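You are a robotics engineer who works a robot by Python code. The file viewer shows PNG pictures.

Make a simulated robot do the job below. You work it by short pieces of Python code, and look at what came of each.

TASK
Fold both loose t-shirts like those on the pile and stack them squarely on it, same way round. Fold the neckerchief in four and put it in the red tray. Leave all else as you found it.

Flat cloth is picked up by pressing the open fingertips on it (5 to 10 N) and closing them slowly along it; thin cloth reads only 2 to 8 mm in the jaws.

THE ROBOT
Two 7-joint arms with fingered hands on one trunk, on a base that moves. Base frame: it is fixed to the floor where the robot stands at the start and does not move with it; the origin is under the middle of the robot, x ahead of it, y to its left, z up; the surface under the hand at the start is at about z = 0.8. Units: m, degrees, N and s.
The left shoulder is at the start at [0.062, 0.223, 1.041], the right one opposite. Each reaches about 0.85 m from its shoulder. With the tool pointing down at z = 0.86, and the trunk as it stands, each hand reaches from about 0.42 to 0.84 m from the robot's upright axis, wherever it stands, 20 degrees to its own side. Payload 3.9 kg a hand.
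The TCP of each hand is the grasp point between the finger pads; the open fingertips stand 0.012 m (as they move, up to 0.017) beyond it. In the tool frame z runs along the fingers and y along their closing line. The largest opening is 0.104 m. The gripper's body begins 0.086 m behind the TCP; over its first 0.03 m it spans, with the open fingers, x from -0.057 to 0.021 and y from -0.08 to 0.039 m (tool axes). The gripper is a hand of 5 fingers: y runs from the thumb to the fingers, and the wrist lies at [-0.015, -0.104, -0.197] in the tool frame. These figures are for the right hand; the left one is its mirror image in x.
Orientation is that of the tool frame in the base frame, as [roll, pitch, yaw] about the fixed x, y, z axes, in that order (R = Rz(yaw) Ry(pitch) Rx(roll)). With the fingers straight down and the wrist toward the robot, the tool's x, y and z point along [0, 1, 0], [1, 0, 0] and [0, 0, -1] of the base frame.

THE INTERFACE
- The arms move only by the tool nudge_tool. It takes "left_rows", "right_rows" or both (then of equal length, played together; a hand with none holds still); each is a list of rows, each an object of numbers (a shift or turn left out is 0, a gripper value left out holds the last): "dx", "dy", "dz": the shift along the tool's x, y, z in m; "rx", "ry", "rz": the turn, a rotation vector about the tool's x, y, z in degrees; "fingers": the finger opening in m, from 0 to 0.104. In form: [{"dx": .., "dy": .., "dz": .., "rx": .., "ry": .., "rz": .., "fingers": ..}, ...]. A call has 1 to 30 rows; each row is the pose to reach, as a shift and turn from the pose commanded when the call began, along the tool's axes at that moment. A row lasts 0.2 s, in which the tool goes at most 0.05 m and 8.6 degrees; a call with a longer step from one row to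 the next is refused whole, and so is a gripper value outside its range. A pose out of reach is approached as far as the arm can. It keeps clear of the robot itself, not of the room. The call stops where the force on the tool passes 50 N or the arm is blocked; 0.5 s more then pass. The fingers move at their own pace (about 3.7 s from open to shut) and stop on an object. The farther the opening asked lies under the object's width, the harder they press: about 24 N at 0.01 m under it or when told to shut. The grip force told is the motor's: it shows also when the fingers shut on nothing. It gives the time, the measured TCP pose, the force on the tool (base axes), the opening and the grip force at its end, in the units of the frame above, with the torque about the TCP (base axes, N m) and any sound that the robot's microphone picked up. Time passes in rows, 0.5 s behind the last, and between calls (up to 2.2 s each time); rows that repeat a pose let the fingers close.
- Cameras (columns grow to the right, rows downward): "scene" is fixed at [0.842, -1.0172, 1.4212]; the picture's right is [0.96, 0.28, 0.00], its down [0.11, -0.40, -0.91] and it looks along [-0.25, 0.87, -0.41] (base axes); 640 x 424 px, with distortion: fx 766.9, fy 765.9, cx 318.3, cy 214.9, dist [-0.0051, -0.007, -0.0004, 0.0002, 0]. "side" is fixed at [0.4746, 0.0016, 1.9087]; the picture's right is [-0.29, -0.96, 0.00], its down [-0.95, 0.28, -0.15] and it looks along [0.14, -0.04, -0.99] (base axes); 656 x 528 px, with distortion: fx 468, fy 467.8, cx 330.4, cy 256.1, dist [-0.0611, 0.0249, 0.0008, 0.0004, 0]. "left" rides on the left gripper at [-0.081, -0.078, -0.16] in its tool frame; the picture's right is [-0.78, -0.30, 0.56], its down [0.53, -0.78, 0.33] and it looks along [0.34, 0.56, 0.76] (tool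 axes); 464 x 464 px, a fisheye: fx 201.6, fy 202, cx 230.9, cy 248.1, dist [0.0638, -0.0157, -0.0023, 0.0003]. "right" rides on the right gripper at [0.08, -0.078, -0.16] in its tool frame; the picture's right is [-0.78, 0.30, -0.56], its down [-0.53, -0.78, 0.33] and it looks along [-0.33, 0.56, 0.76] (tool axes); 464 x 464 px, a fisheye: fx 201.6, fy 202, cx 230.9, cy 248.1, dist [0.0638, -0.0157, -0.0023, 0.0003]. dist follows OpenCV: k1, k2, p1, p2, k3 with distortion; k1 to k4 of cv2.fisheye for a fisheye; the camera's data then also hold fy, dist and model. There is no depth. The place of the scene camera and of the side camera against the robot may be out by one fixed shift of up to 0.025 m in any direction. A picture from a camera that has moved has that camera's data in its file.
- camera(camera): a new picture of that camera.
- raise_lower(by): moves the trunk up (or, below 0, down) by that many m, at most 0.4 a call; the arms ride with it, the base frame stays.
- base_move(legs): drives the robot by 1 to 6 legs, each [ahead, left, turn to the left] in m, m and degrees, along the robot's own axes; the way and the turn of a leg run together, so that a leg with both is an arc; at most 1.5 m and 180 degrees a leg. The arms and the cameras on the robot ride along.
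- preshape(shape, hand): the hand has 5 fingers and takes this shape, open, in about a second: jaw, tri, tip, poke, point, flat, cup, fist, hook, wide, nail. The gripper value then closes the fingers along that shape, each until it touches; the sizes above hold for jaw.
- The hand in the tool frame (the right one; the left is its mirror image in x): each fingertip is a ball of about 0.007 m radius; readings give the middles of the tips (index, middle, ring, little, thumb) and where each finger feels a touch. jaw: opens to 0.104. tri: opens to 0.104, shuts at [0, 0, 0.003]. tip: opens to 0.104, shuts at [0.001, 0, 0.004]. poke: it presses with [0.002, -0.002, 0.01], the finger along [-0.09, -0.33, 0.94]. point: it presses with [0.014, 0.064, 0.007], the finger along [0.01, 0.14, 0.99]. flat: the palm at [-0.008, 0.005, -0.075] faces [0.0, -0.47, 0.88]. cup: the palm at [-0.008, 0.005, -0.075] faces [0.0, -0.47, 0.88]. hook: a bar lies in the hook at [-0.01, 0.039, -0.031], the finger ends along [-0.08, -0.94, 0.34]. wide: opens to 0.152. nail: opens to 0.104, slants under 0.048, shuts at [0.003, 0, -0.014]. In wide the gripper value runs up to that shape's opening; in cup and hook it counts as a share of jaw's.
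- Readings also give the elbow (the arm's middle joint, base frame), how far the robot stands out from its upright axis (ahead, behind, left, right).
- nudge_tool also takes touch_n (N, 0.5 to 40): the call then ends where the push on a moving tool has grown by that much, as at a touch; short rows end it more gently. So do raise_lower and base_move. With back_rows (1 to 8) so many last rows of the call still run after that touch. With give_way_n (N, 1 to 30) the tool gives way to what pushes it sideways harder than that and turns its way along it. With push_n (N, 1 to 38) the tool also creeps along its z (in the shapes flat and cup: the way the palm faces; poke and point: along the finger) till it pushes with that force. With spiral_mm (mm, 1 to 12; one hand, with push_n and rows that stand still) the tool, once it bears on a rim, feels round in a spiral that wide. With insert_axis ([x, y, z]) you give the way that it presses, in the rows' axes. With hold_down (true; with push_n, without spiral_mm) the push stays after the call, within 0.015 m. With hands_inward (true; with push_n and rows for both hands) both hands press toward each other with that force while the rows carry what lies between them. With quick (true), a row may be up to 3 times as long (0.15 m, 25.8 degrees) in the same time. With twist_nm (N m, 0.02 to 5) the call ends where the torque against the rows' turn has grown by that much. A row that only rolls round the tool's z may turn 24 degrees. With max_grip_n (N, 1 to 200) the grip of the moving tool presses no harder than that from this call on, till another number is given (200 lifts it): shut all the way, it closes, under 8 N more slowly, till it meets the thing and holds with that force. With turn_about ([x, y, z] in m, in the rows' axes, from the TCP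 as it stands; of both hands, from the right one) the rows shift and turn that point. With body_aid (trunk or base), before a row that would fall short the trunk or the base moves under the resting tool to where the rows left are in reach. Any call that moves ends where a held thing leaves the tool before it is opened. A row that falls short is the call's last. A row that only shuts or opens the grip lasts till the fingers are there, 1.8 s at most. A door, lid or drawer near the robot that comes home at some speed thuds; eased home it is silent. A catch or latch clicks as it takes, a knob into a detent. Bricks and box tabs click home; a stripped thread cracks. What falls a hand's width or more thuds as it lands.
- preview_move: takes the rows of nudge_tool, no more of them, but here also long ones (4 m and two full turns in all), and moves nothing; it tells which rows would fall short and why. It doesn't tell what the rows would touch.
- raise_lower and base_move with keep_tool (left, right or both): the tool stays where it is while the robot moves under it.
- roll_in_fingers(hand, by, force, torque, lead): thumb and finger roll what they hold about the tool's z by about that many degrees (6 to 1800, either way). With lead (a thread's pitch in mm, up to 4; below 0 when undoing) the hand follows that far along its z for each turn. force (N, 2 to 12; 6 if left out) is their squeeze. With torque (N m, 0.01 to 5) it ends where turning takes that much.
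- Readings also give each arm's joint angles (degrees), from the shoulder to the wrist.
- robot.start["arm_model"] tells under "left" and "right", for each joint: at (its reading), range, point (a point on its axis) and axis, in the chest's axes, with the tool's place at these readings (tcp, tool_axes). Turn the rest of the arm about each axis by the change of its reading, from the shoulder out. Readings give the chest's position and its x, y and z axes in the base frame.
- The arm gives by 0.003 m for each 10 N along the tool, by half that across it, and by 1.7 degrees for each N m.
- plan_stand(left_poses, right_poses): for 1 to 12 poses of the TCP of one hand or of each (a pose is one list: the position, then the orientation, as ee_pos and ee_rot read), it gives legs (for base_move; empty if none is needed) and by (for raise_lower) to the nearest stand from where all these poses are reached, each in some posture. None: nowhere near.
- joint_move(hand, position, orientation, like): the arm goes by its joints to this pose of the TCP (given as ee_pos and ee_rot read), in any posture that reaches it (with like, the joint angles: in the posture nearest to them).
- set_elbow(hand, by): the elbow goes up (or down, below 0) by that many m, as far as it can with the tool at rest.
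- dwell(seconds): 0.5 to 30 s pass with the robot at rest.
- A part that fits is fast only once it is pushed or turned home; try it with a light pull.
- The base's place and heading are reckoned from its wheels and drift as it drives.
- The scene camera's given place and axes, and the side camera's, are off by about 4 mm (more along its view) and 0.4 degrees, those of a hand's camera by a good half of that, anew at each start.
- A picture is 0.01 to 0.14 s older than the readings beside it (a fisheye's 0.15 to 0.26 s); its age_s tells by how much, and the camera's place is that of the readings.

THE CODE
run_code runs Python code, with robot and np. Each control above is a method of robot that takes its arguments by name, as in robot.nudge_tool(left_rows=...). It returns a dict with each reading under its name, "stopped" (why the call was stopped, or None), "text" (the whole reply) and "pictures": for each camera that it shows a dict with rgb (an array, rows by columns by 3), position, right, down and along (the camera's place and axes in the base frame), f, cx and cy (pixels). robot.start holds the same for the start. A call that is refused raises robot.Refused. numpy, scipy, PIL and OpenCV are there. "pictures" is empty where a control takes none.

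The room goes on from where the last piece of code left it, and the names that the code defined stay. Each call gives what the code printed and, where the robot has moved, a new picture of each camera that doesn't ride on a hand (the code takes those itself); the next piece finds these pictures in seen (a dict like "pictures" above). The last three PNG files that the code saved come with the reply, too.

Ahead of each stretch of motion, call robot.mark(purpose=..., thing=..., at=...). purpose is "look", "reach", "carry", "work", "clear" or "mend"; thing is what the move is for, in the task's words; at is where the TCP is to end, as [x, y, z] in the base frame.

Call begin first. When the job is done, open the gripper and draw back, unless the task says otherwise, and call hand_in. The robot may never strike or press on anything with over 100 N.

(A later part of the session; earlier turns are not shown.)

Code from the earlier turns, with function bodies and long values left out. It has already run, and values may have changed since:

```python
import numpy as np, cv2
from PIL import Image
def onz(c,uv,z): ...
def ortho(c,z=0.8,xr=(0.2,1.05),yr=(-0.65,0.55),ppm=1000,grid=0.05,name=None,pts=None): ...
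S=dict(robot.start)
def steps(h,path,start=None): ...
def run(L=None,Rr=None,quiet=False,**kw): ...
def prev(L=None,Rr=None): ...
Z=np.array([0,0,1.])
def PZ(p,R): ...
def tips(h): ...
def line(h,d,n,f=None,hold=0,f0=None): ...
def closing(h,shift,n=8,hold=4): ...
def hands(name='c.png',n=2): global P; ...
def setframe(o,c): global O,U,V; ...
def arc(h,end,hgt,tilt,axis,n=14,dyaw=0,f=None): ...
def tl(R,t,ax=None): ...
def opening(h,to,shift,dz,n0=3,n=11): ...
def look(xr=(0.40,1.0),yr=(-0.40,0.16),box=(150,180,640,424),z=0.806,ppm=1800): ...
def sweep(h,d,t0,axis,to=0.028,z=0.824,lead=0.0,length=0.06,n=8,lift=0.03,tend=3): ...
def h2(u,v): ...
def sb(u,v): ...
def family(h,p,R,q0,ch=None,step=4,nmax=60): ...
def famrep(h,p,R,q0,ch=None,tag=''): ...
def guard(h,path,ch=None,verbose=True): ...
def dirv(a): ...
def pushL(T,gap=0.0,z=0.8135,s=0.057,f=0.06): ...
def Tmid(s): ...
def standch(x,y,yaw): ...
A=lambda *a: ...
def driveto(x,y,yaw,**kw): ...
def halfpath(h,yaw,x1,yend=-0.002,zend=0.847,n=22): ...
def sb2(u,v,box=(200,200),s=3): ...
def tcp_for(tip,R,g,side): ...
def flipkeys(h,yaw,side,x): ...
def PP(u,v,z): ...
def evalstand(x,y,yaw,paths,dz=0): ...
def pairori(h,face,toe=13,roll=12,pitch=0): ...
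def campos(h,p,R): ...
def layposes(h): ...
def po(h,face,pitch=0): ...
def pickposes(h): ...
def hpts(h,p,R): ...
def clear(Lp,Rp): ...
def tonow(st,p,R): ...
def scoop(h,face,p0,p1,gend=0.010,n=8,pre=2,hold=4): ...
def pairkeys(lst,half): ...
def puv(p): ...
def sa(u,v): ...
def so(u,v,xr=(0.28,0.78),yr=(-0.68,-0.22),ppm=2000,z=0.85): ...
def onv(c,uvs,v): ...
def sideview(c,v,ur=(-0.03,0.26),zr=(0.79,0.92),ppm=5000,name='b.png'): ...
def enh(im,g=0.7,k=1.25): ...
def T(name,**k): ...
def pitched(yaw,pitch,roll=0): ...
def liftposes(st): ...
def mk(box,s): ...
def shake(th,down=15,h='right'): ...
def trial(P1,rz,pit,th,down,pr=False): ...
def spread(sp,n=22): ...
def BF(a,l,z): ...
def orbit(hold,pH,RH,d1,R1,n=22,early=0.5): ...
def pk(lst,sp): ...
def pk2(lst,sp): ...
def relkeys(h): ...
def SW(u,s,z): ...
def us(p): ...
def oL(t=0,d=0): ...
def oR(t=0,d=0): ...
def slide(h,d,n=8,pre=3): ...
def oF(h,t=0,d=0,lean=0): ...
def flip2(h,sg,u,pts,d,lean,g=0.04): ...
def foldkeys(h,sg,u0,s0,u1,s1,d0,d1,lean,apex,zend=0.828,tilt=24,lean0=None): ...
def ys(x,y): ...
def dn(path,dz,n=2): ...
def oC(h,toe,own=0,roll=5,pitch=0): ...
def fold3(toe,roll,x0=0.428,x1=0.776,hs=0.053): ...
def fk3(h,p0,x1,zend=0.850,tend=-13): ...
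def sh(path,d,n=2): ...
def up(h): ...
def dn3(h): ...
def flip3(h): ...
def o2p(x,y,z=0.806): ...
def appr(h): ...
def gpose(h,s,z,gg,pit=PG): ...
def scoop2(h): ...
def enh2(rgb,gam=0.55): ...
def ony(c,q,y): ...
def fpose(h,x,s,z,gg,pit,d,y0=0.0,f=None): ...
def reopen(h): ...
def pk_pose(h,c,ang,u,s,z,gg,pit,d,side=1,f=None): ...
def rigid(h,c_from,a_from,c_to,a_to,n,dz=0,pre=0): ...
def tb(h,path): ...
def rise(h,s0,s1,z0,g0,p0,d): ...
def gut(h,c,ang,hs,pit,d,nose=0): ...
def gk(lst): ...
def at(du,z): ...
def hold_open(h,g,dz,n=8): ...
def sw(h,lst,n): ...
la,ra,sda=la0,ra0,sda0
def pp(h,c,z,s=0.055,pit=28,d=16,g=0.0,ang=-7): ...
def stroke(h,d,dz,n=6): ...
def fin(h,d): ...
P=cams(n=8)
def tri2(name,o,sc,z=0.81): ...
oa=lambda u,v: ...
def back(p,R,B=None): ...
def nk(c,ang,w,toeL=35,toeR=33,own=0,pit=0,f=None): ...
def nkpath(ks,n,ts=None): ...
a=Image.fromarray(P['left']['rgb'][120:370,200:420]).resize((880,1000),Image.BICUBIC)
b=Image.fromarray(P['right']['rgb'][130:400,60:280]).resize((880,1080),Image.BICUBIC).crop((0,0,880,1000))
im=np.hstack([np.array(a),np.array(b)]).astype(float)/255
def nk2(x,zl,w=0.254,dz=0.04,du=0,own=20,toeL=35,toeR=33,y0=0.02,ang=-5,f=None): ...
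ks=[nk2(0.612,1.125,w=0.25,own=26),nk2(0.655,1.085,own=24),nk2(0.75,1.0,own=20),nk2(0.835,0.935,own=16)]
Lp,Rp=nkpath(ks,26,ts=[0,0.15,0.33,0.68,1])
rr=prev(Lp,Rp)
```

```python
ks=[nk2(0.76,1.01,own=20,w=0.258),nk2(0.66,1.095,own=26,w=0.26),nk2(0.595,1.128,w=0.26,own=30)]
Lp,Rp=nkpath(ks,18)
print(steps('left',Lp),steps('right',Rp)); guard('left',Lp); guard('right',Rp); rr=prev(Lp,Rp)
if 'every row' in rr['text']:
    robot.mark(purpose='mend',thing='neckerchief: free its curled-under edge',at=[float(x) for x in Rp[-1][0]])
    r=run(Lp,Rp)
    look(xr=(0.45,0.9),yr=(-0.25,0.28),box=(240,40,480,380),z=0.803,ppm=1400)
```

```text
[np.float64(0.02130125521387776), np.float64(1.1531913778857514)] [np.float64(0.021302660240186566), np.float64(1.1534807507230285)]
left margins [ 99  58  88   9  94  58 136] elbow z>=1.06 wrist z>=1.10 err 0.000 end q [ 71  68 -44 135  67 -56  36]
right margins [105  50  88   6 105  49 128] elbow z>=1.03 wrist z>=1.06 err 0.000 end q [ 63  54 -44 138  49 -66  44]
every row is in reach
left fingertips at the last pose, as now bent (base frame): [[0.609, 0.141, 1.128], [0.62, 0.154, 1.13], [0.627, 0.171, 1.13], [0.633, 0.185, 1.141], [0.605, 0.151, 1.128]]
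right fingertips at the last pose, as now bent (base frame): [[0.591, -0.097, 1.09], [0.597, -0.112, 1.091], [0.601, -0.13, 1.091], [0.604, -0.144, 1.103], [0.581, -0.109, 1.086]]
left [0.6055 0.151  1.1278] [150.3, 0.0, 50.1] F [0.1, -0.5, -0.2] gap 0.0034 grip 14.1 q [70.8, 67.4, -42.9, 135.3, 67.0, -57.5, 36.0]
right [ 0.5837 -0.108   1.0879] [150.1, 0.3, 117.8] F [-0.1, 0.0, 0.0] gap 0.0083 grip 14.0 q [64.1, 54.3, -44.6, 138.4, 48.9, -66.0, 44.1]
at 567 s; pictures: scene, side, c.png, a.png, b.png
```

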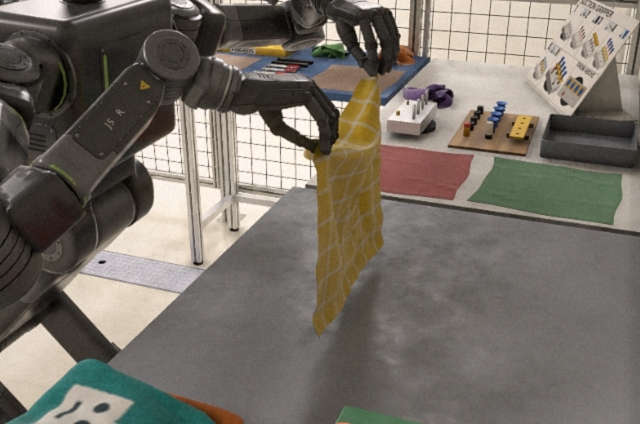

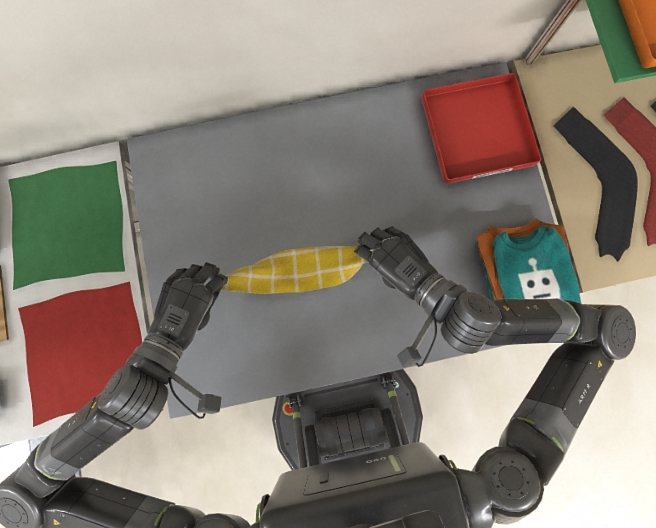

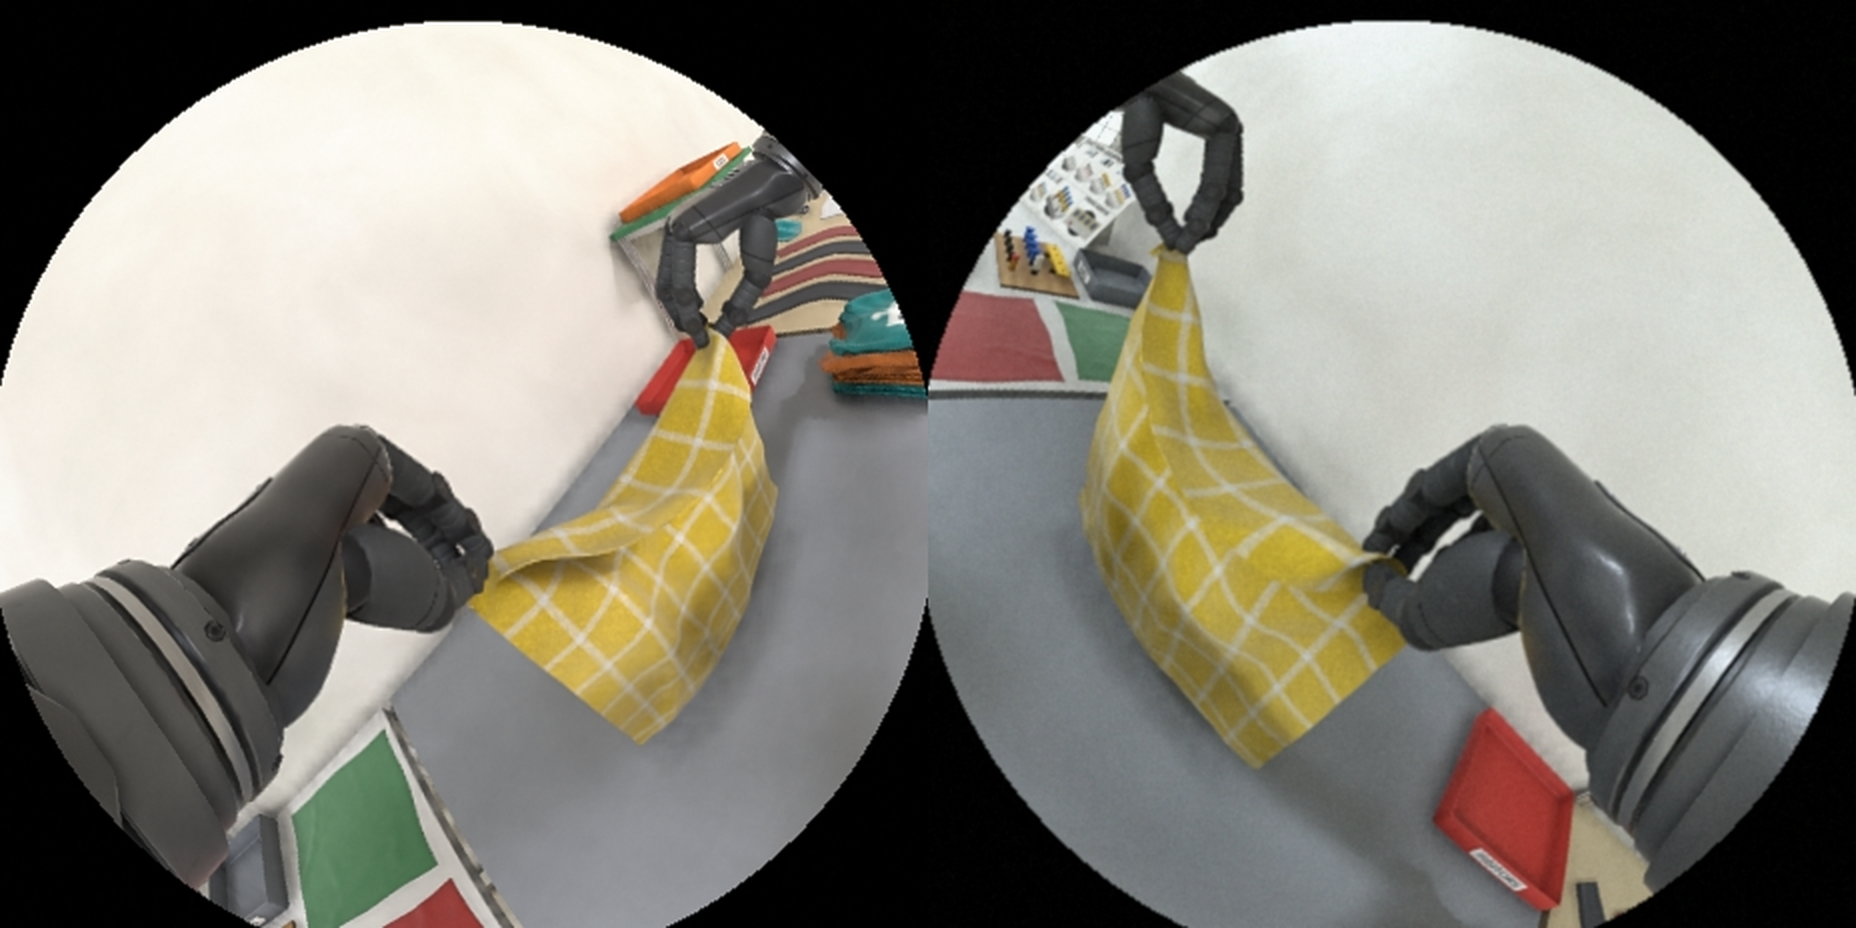

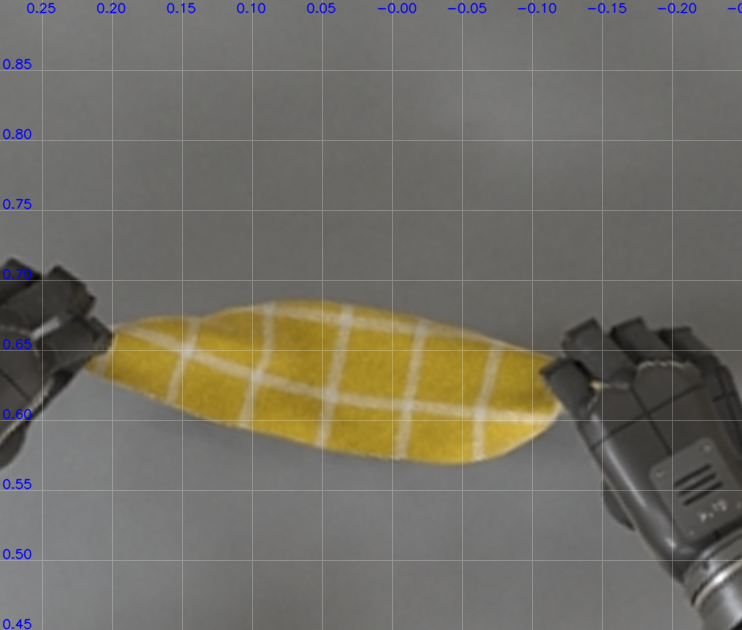

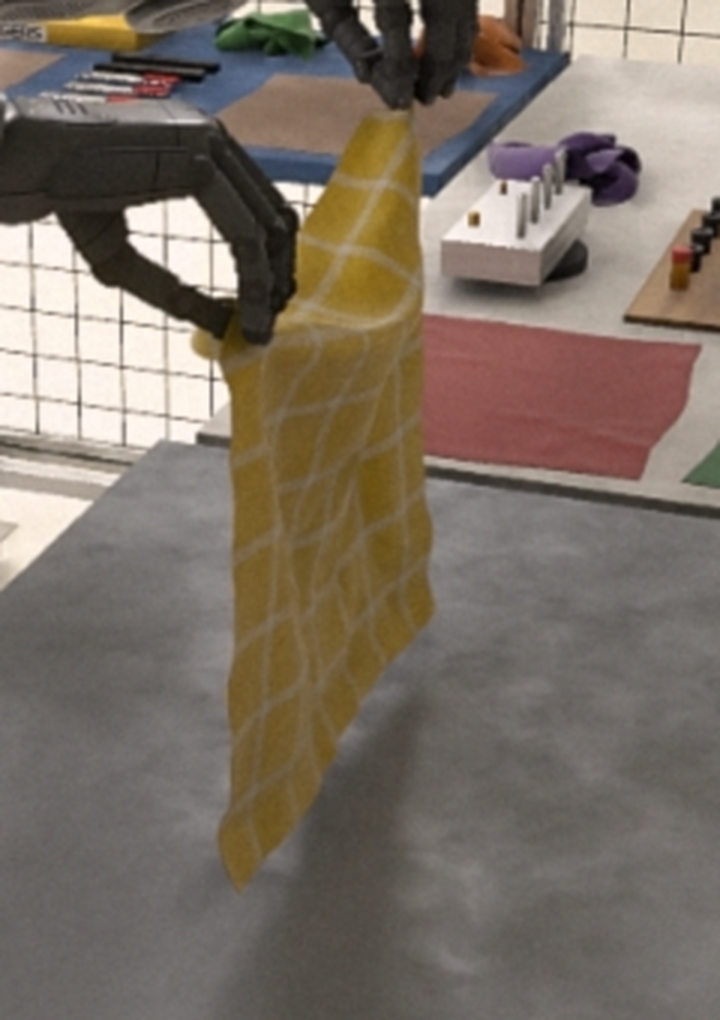

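```python
B2=(-0.115,0.16,-5.5)
y0=0.16-0.096*(0.61+0.115)+0.02
def lay(x,zl,**k): return nk2(x,zl,y0=y0,w=0.26,**k)
ks=[lay(0.315,1.11,own=30),lay(0.315,1.065,own=28),lay(0.42,1.05,own=26),lay(0.53,1.0,own=24),lay(0.625,0.94,own=24),lay(0.55,0.93,own=15),lay(0.44,0.84,own=5)]
print(y0,[np.round(k['left'][0],3) for k in ks])
print(evalstand(*B2,{h:[k[h] for k in ks] for h in('left','right')}))
sca=mk((240,40,480,380),3)
T('BR',r=(1258,768),sc=(240,888)); T('BL',l=(640,745),sc=(433,615))
print(np.round(onz(P['right'],[ra(930,395),ra(1110,397)],0.801),3))
ortho(P['side'],z=0.801,xr=(0.1,0.6),yr=(-0.3,0.6),ppm=1200,grid=0.05,name='a.png')
print({k:v for k,v in S.items() if 'stand' in k or 'out' in k})
```

```text
0.11040000000000001 [array([0.326, 0.266, 1.11 ]), array([0.326, 0.266, 1.065]), array([0.431, 0.257, 1.05 ]), array([0.541, 0.247, 1.   ]), array([0.636, 0.239, 0.94 ]), array([0.561, 0.245, 0.93 ]), array([0.451, 0.255, 0.84 ])]
{'left': (array([ 98,  46,  78,   7,  81,  59, 133]), np.float64(0.0), np.float64(1.03)), 'right': (array([101,  43,  78,   5,  86,  54, 129]), np.float64(0.0), np.float64(1.01))}
BR [ 0.604 -0.161  0.841] [array([ 0.2, -0.9]), array([-1.1,  0.5])]
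BL [0.632 0.16  0.828] [array([0.8, 0.1]), array([ 0.9, -0.4])]
[[0.508 0.411 0.801]
 [0.794 0.38  0.801]]
{'stands out': [0.47, 0.38, 0.6, 0.56], "left joints allow a turn about the tool's z of": [210.0, -120.0], "right joints allow a turn about the tool's z of": [110.0, -220.0]}
at 567 s; pictures: a.png
```

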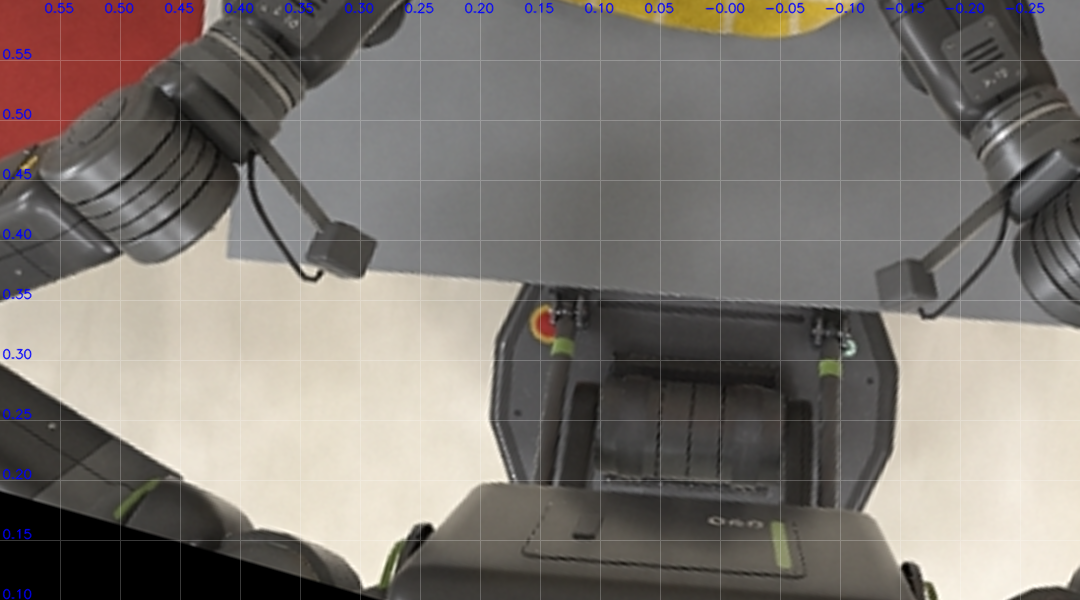

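```python
robot.mark(purpose='mend',thing='neckerchief: hang it in front of the table edge to lay it again',at=[0.30,0.02,1.088])
r=driveto(*B2)
look(xr=(0.2,0.7),yr=(-0.15,0.42),box=(60,20,380,400),z=0.803,ppm=1400)
```

```text
left [0.325  0.2791 1.1284] [149.8, -0.1, 50.6] F [0.0, -0.4, -0.3] gap 0.0034 grip 14.0 q [70.4, 67.6, -42.8, 135.5, 66.7, -56.9, 36.1]
right [0.3045 0.02   1.0885] [150.1, 0.3, 118.4] F [0.1, 0.0, 0.0] gap 0.0083 grip 14.1 q [64.1, 54.3, -44.6, 138.5, 49.0, -66.0, 44.1]
base [-0.1146, 0.1631, -5.0] elbows [0.087, 0.665, 1.119] [0.05, -0.337, 1.073]
at 570 s; pictures: scene, side, c.png, a.png, b.png
```

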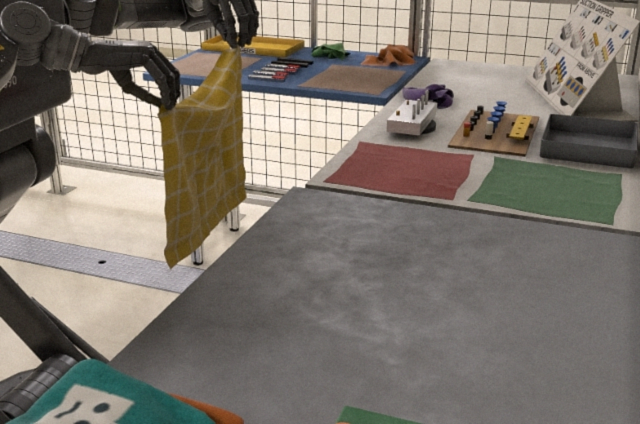

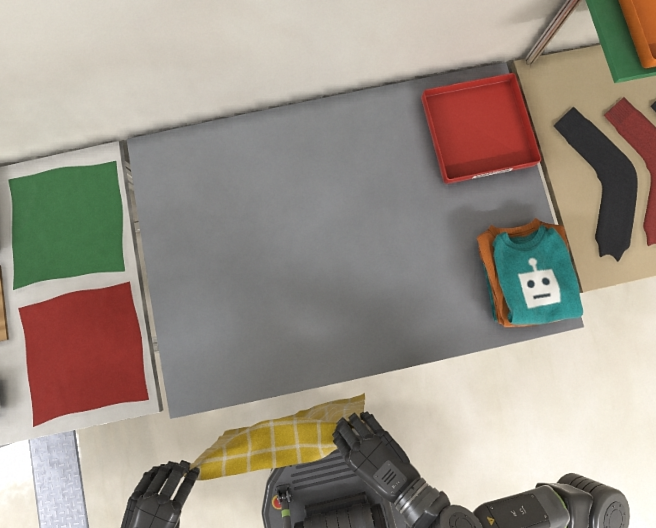

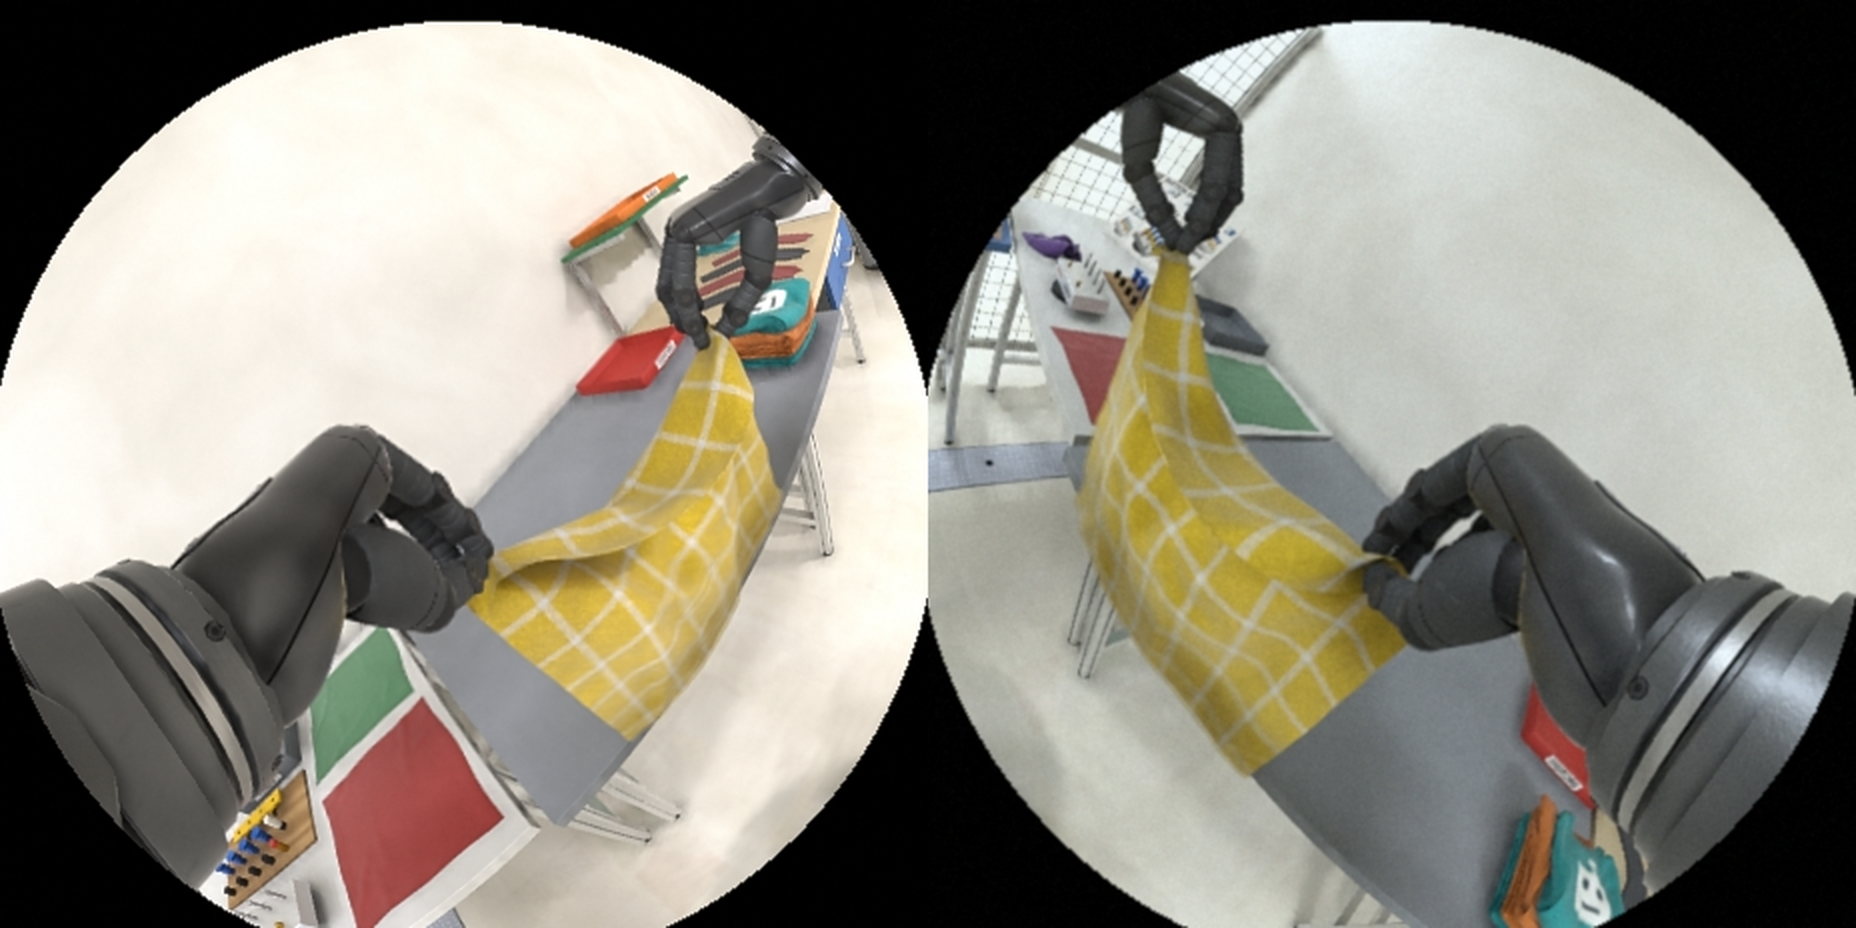

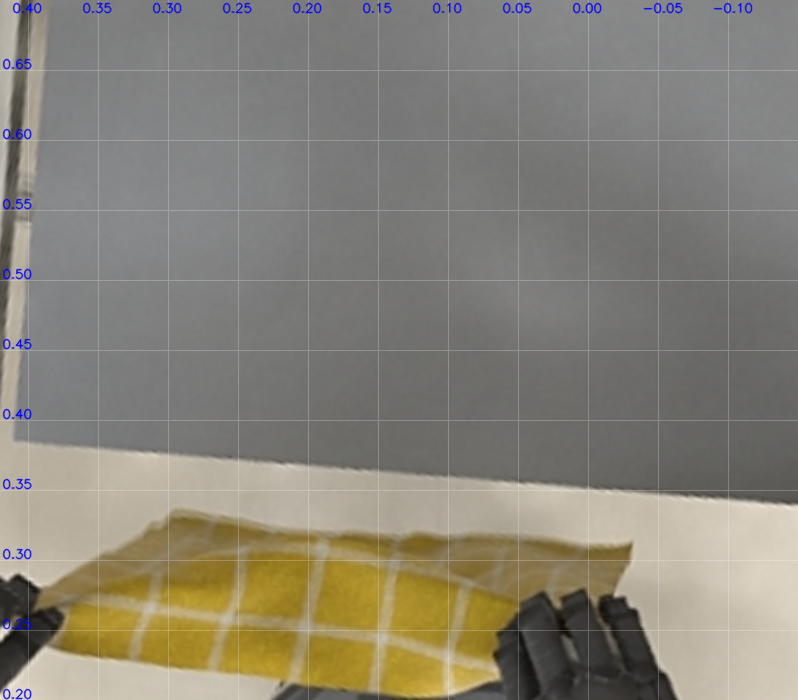

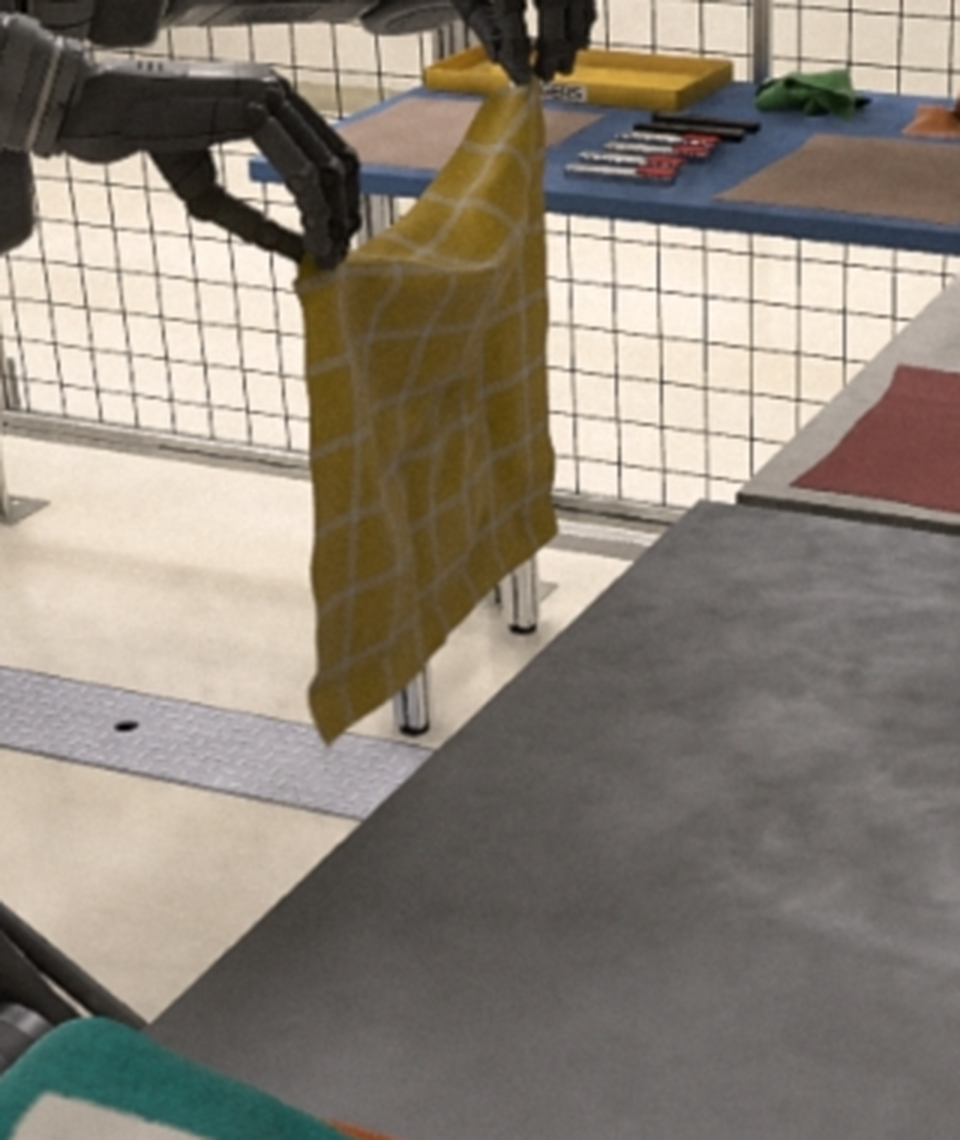

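```python
y0=0.1495-0.0875*(0.61-0.315)
def lay(x,zl,**k): return nk2(x,zl,y0=y0,w=0.26,dz=0.043,**k)
ks=[lay(0.320,1.06,own=28),lay(0.345,1.035,own=27),lay(0.43,1.02,own=26),lay(0.54,0.985,own=24),lay(0.625,0.94,own=24)]
Lp,Rp=nkpath(ks,26)
print(steps('left',Lp),steps('right',Rp)); guard('left',Lp); guard('right',Rp); rr=prev(Lp,Rp)
if 'every row' in rr['text']:
    robot.mark(purpose='work',thing='lay the lower half of the neckerchief flat',at=[float(x) for x in Rp[-1][0]])
    r=run(Lp,Rp)
    look(xr=(0.30,0.75),yr=(-0.12,0.40),box=(150,120,450,360),z=0.803,ppm=1800)
```

```text
[np.float64(0.01983357327938462), np.float64(0.6124314686881407)] [np.float64(0.019980290236538432), np.float64(0.5347447465501081)]
left margins [ 98  47  89   8  79  59 136] elbow z>=1.06 wrist z>=1.08 err 0.000 end q [ 72  24 -56  49  85 -38 -29]
right margins [100  42  86   6  87  50 128] elbow z>=1.03 wrist z>=1.03 err 0.000 end q [ 70  19 -60  47  77 -31 -20]
every row is in reach
left fingertips at the last pose, as now bent (base frame): [[0.64, 0.241, 0.939], [0.651, 0.254, 0.94], [0.658, 0.271, 0.941], [0.665, 0.284, 0.953], [0.636, 0.251, 0.939]]
right fingertips at the last pose, as now bent (base frame): [[0.622, 0.003, 0.898], [0.63, -0.011, 0.898], [0.633, -0.03, 0.899], [0.637, -0.043, 0.911], [0.612, -0.009, 0.895]]
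left [0.6374 0.2515 0.939 ] [156.1, 0.1, 50.0] F [-0.3, -0.1, -0.4] gap 0.0034 grip 14.2 q [71.3, 24.9, -54.4, 50.8, 82.5, -38.9, -27.7]
right [ 0.6153 -0.0079  0.8966] [155.9, -0.2, 117.8] F [-0.6, 0.1, 0.2] gap 0.0083 grip 13.9 q [68.8, 19.4, -58.3, 49.6, 74.3, -31.7, -18.5]
at 579 s; pictures: scene, side, c.png, a.png, b.png
```

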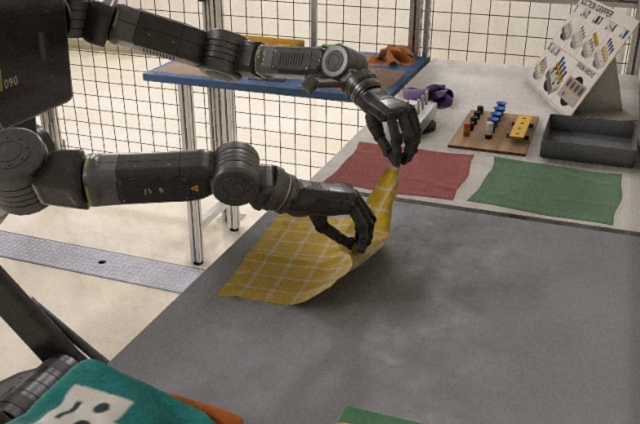

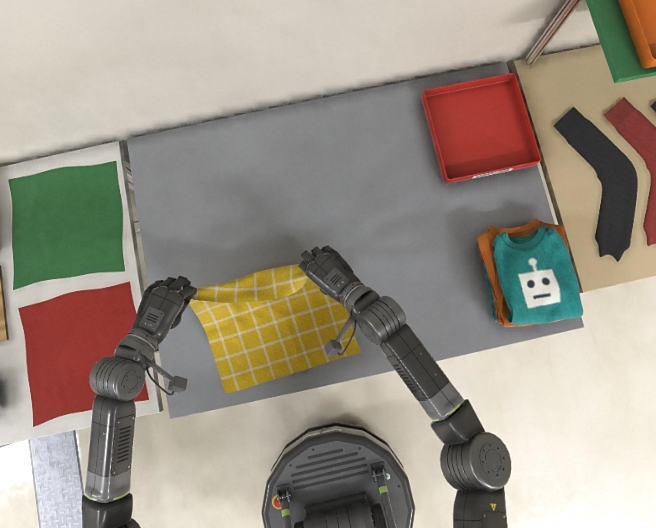

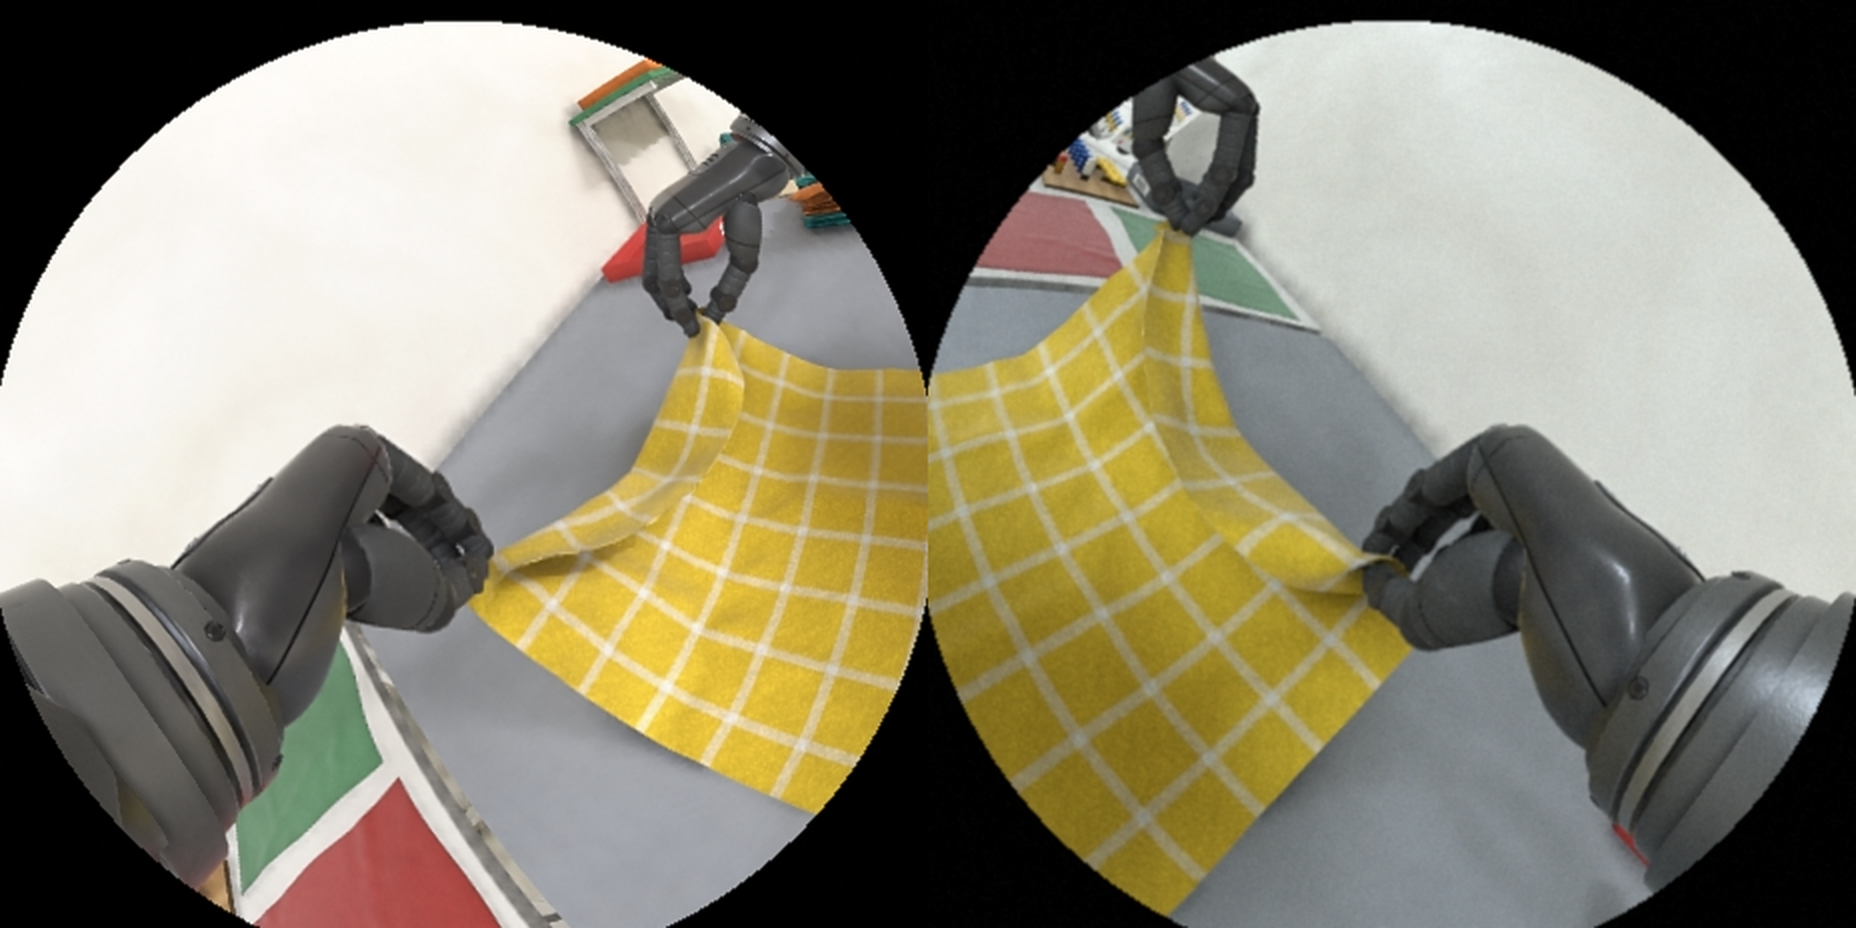

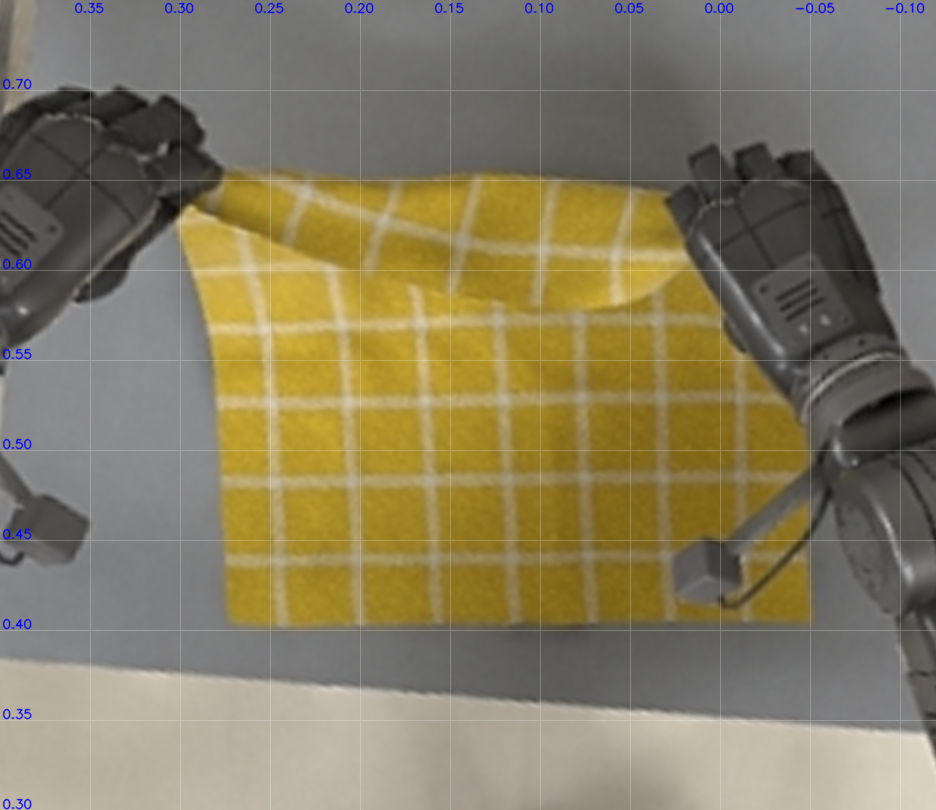

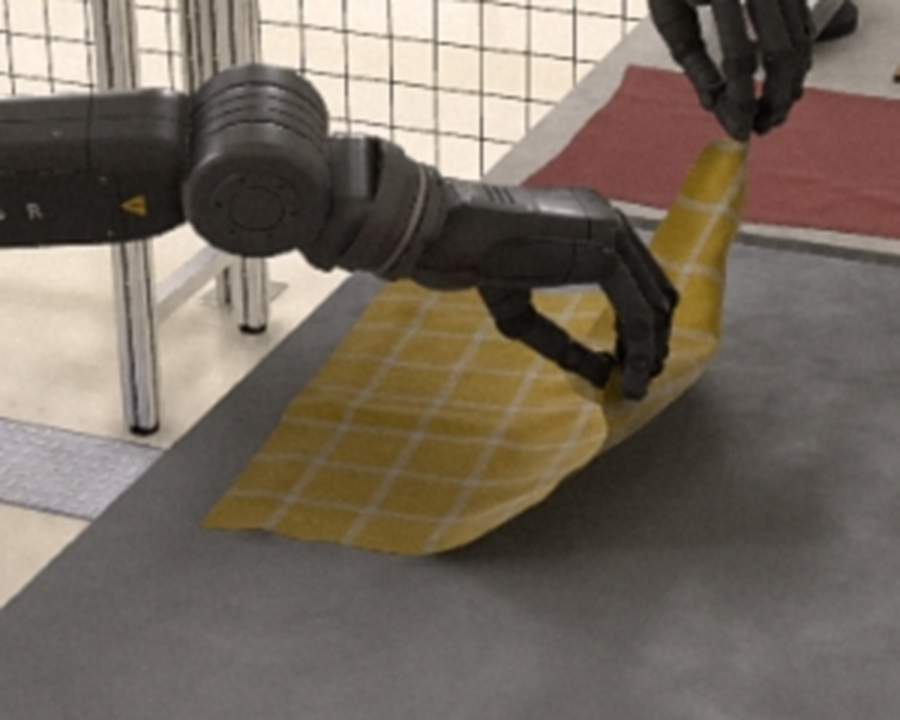

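```python
a=ortho(P['left'],z=0.803,xr=(0.36,0.66),yr=(-0.10,0.32),ppm=2000,grid=0.05)
b=ortho(P['right'],z=0.803,xr=(0.36,0.66),yr=(-0.10,0.32),ppm=2000,grid=0.05)
c=ortho(P['side'],z=0.803,xr=(0.36,0.66),yr=(-0.10,0.32),ppm=2000,grid=0.05)
Image.fromarray(np.vstack([np.hstack([a,b]),np.hstack([c,c*0])])).save('z.png')
print(np.round(onz(P['left'],[la(804,745),la(775,795),la(733,717)],0.803),4)); print(np.round(onz(P['right'],[ra(1143,820),ra(1197,876),ra(1210,757),ra(1078,742)],0.803),4))
a=Image.fromarray(P['left']['rgb'][250:350,215:335]).resize((840,700),Image.BICUBIC)
b=Image.fromarray(P['right']['rgb'][250:350,135:255]).resize((840,700),Image.BICUBIC)
a2=Image.fromarray(P['right']['rgb'][85:185,60:180]).resize((840,700),Image.BICUBIC)
b2=Image.fromarray(P['left']['rgb'][125:225,295:415]).resize((840,700),Image.BICUBIC)
im=np.vstack([np.hstack([np.array(a),np.array(b)]),np.hstack([np.array(a2),np.array(b2)])]).astype(float)/255
Image.fromarray((np.clip(im*1.1,0,1)**0.8*255).astype(np.uint8)).save('y.png')
```

```text
[[0.4917 0.2407 0.803 ]
 [0.4938 0.2698 0.803 ]
 [0.5361 0.2409 0.803 ]]
[[ 0.4851 -0.0214  0.803 ]
 [ 0.4837 -0.0555  0.803 ]
 [ 0.5313 -0.0211  0.803 ]
 [ 0.4851  0.0222  0.803 ]]
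at 579 s; pictures: z.png, y.png
```

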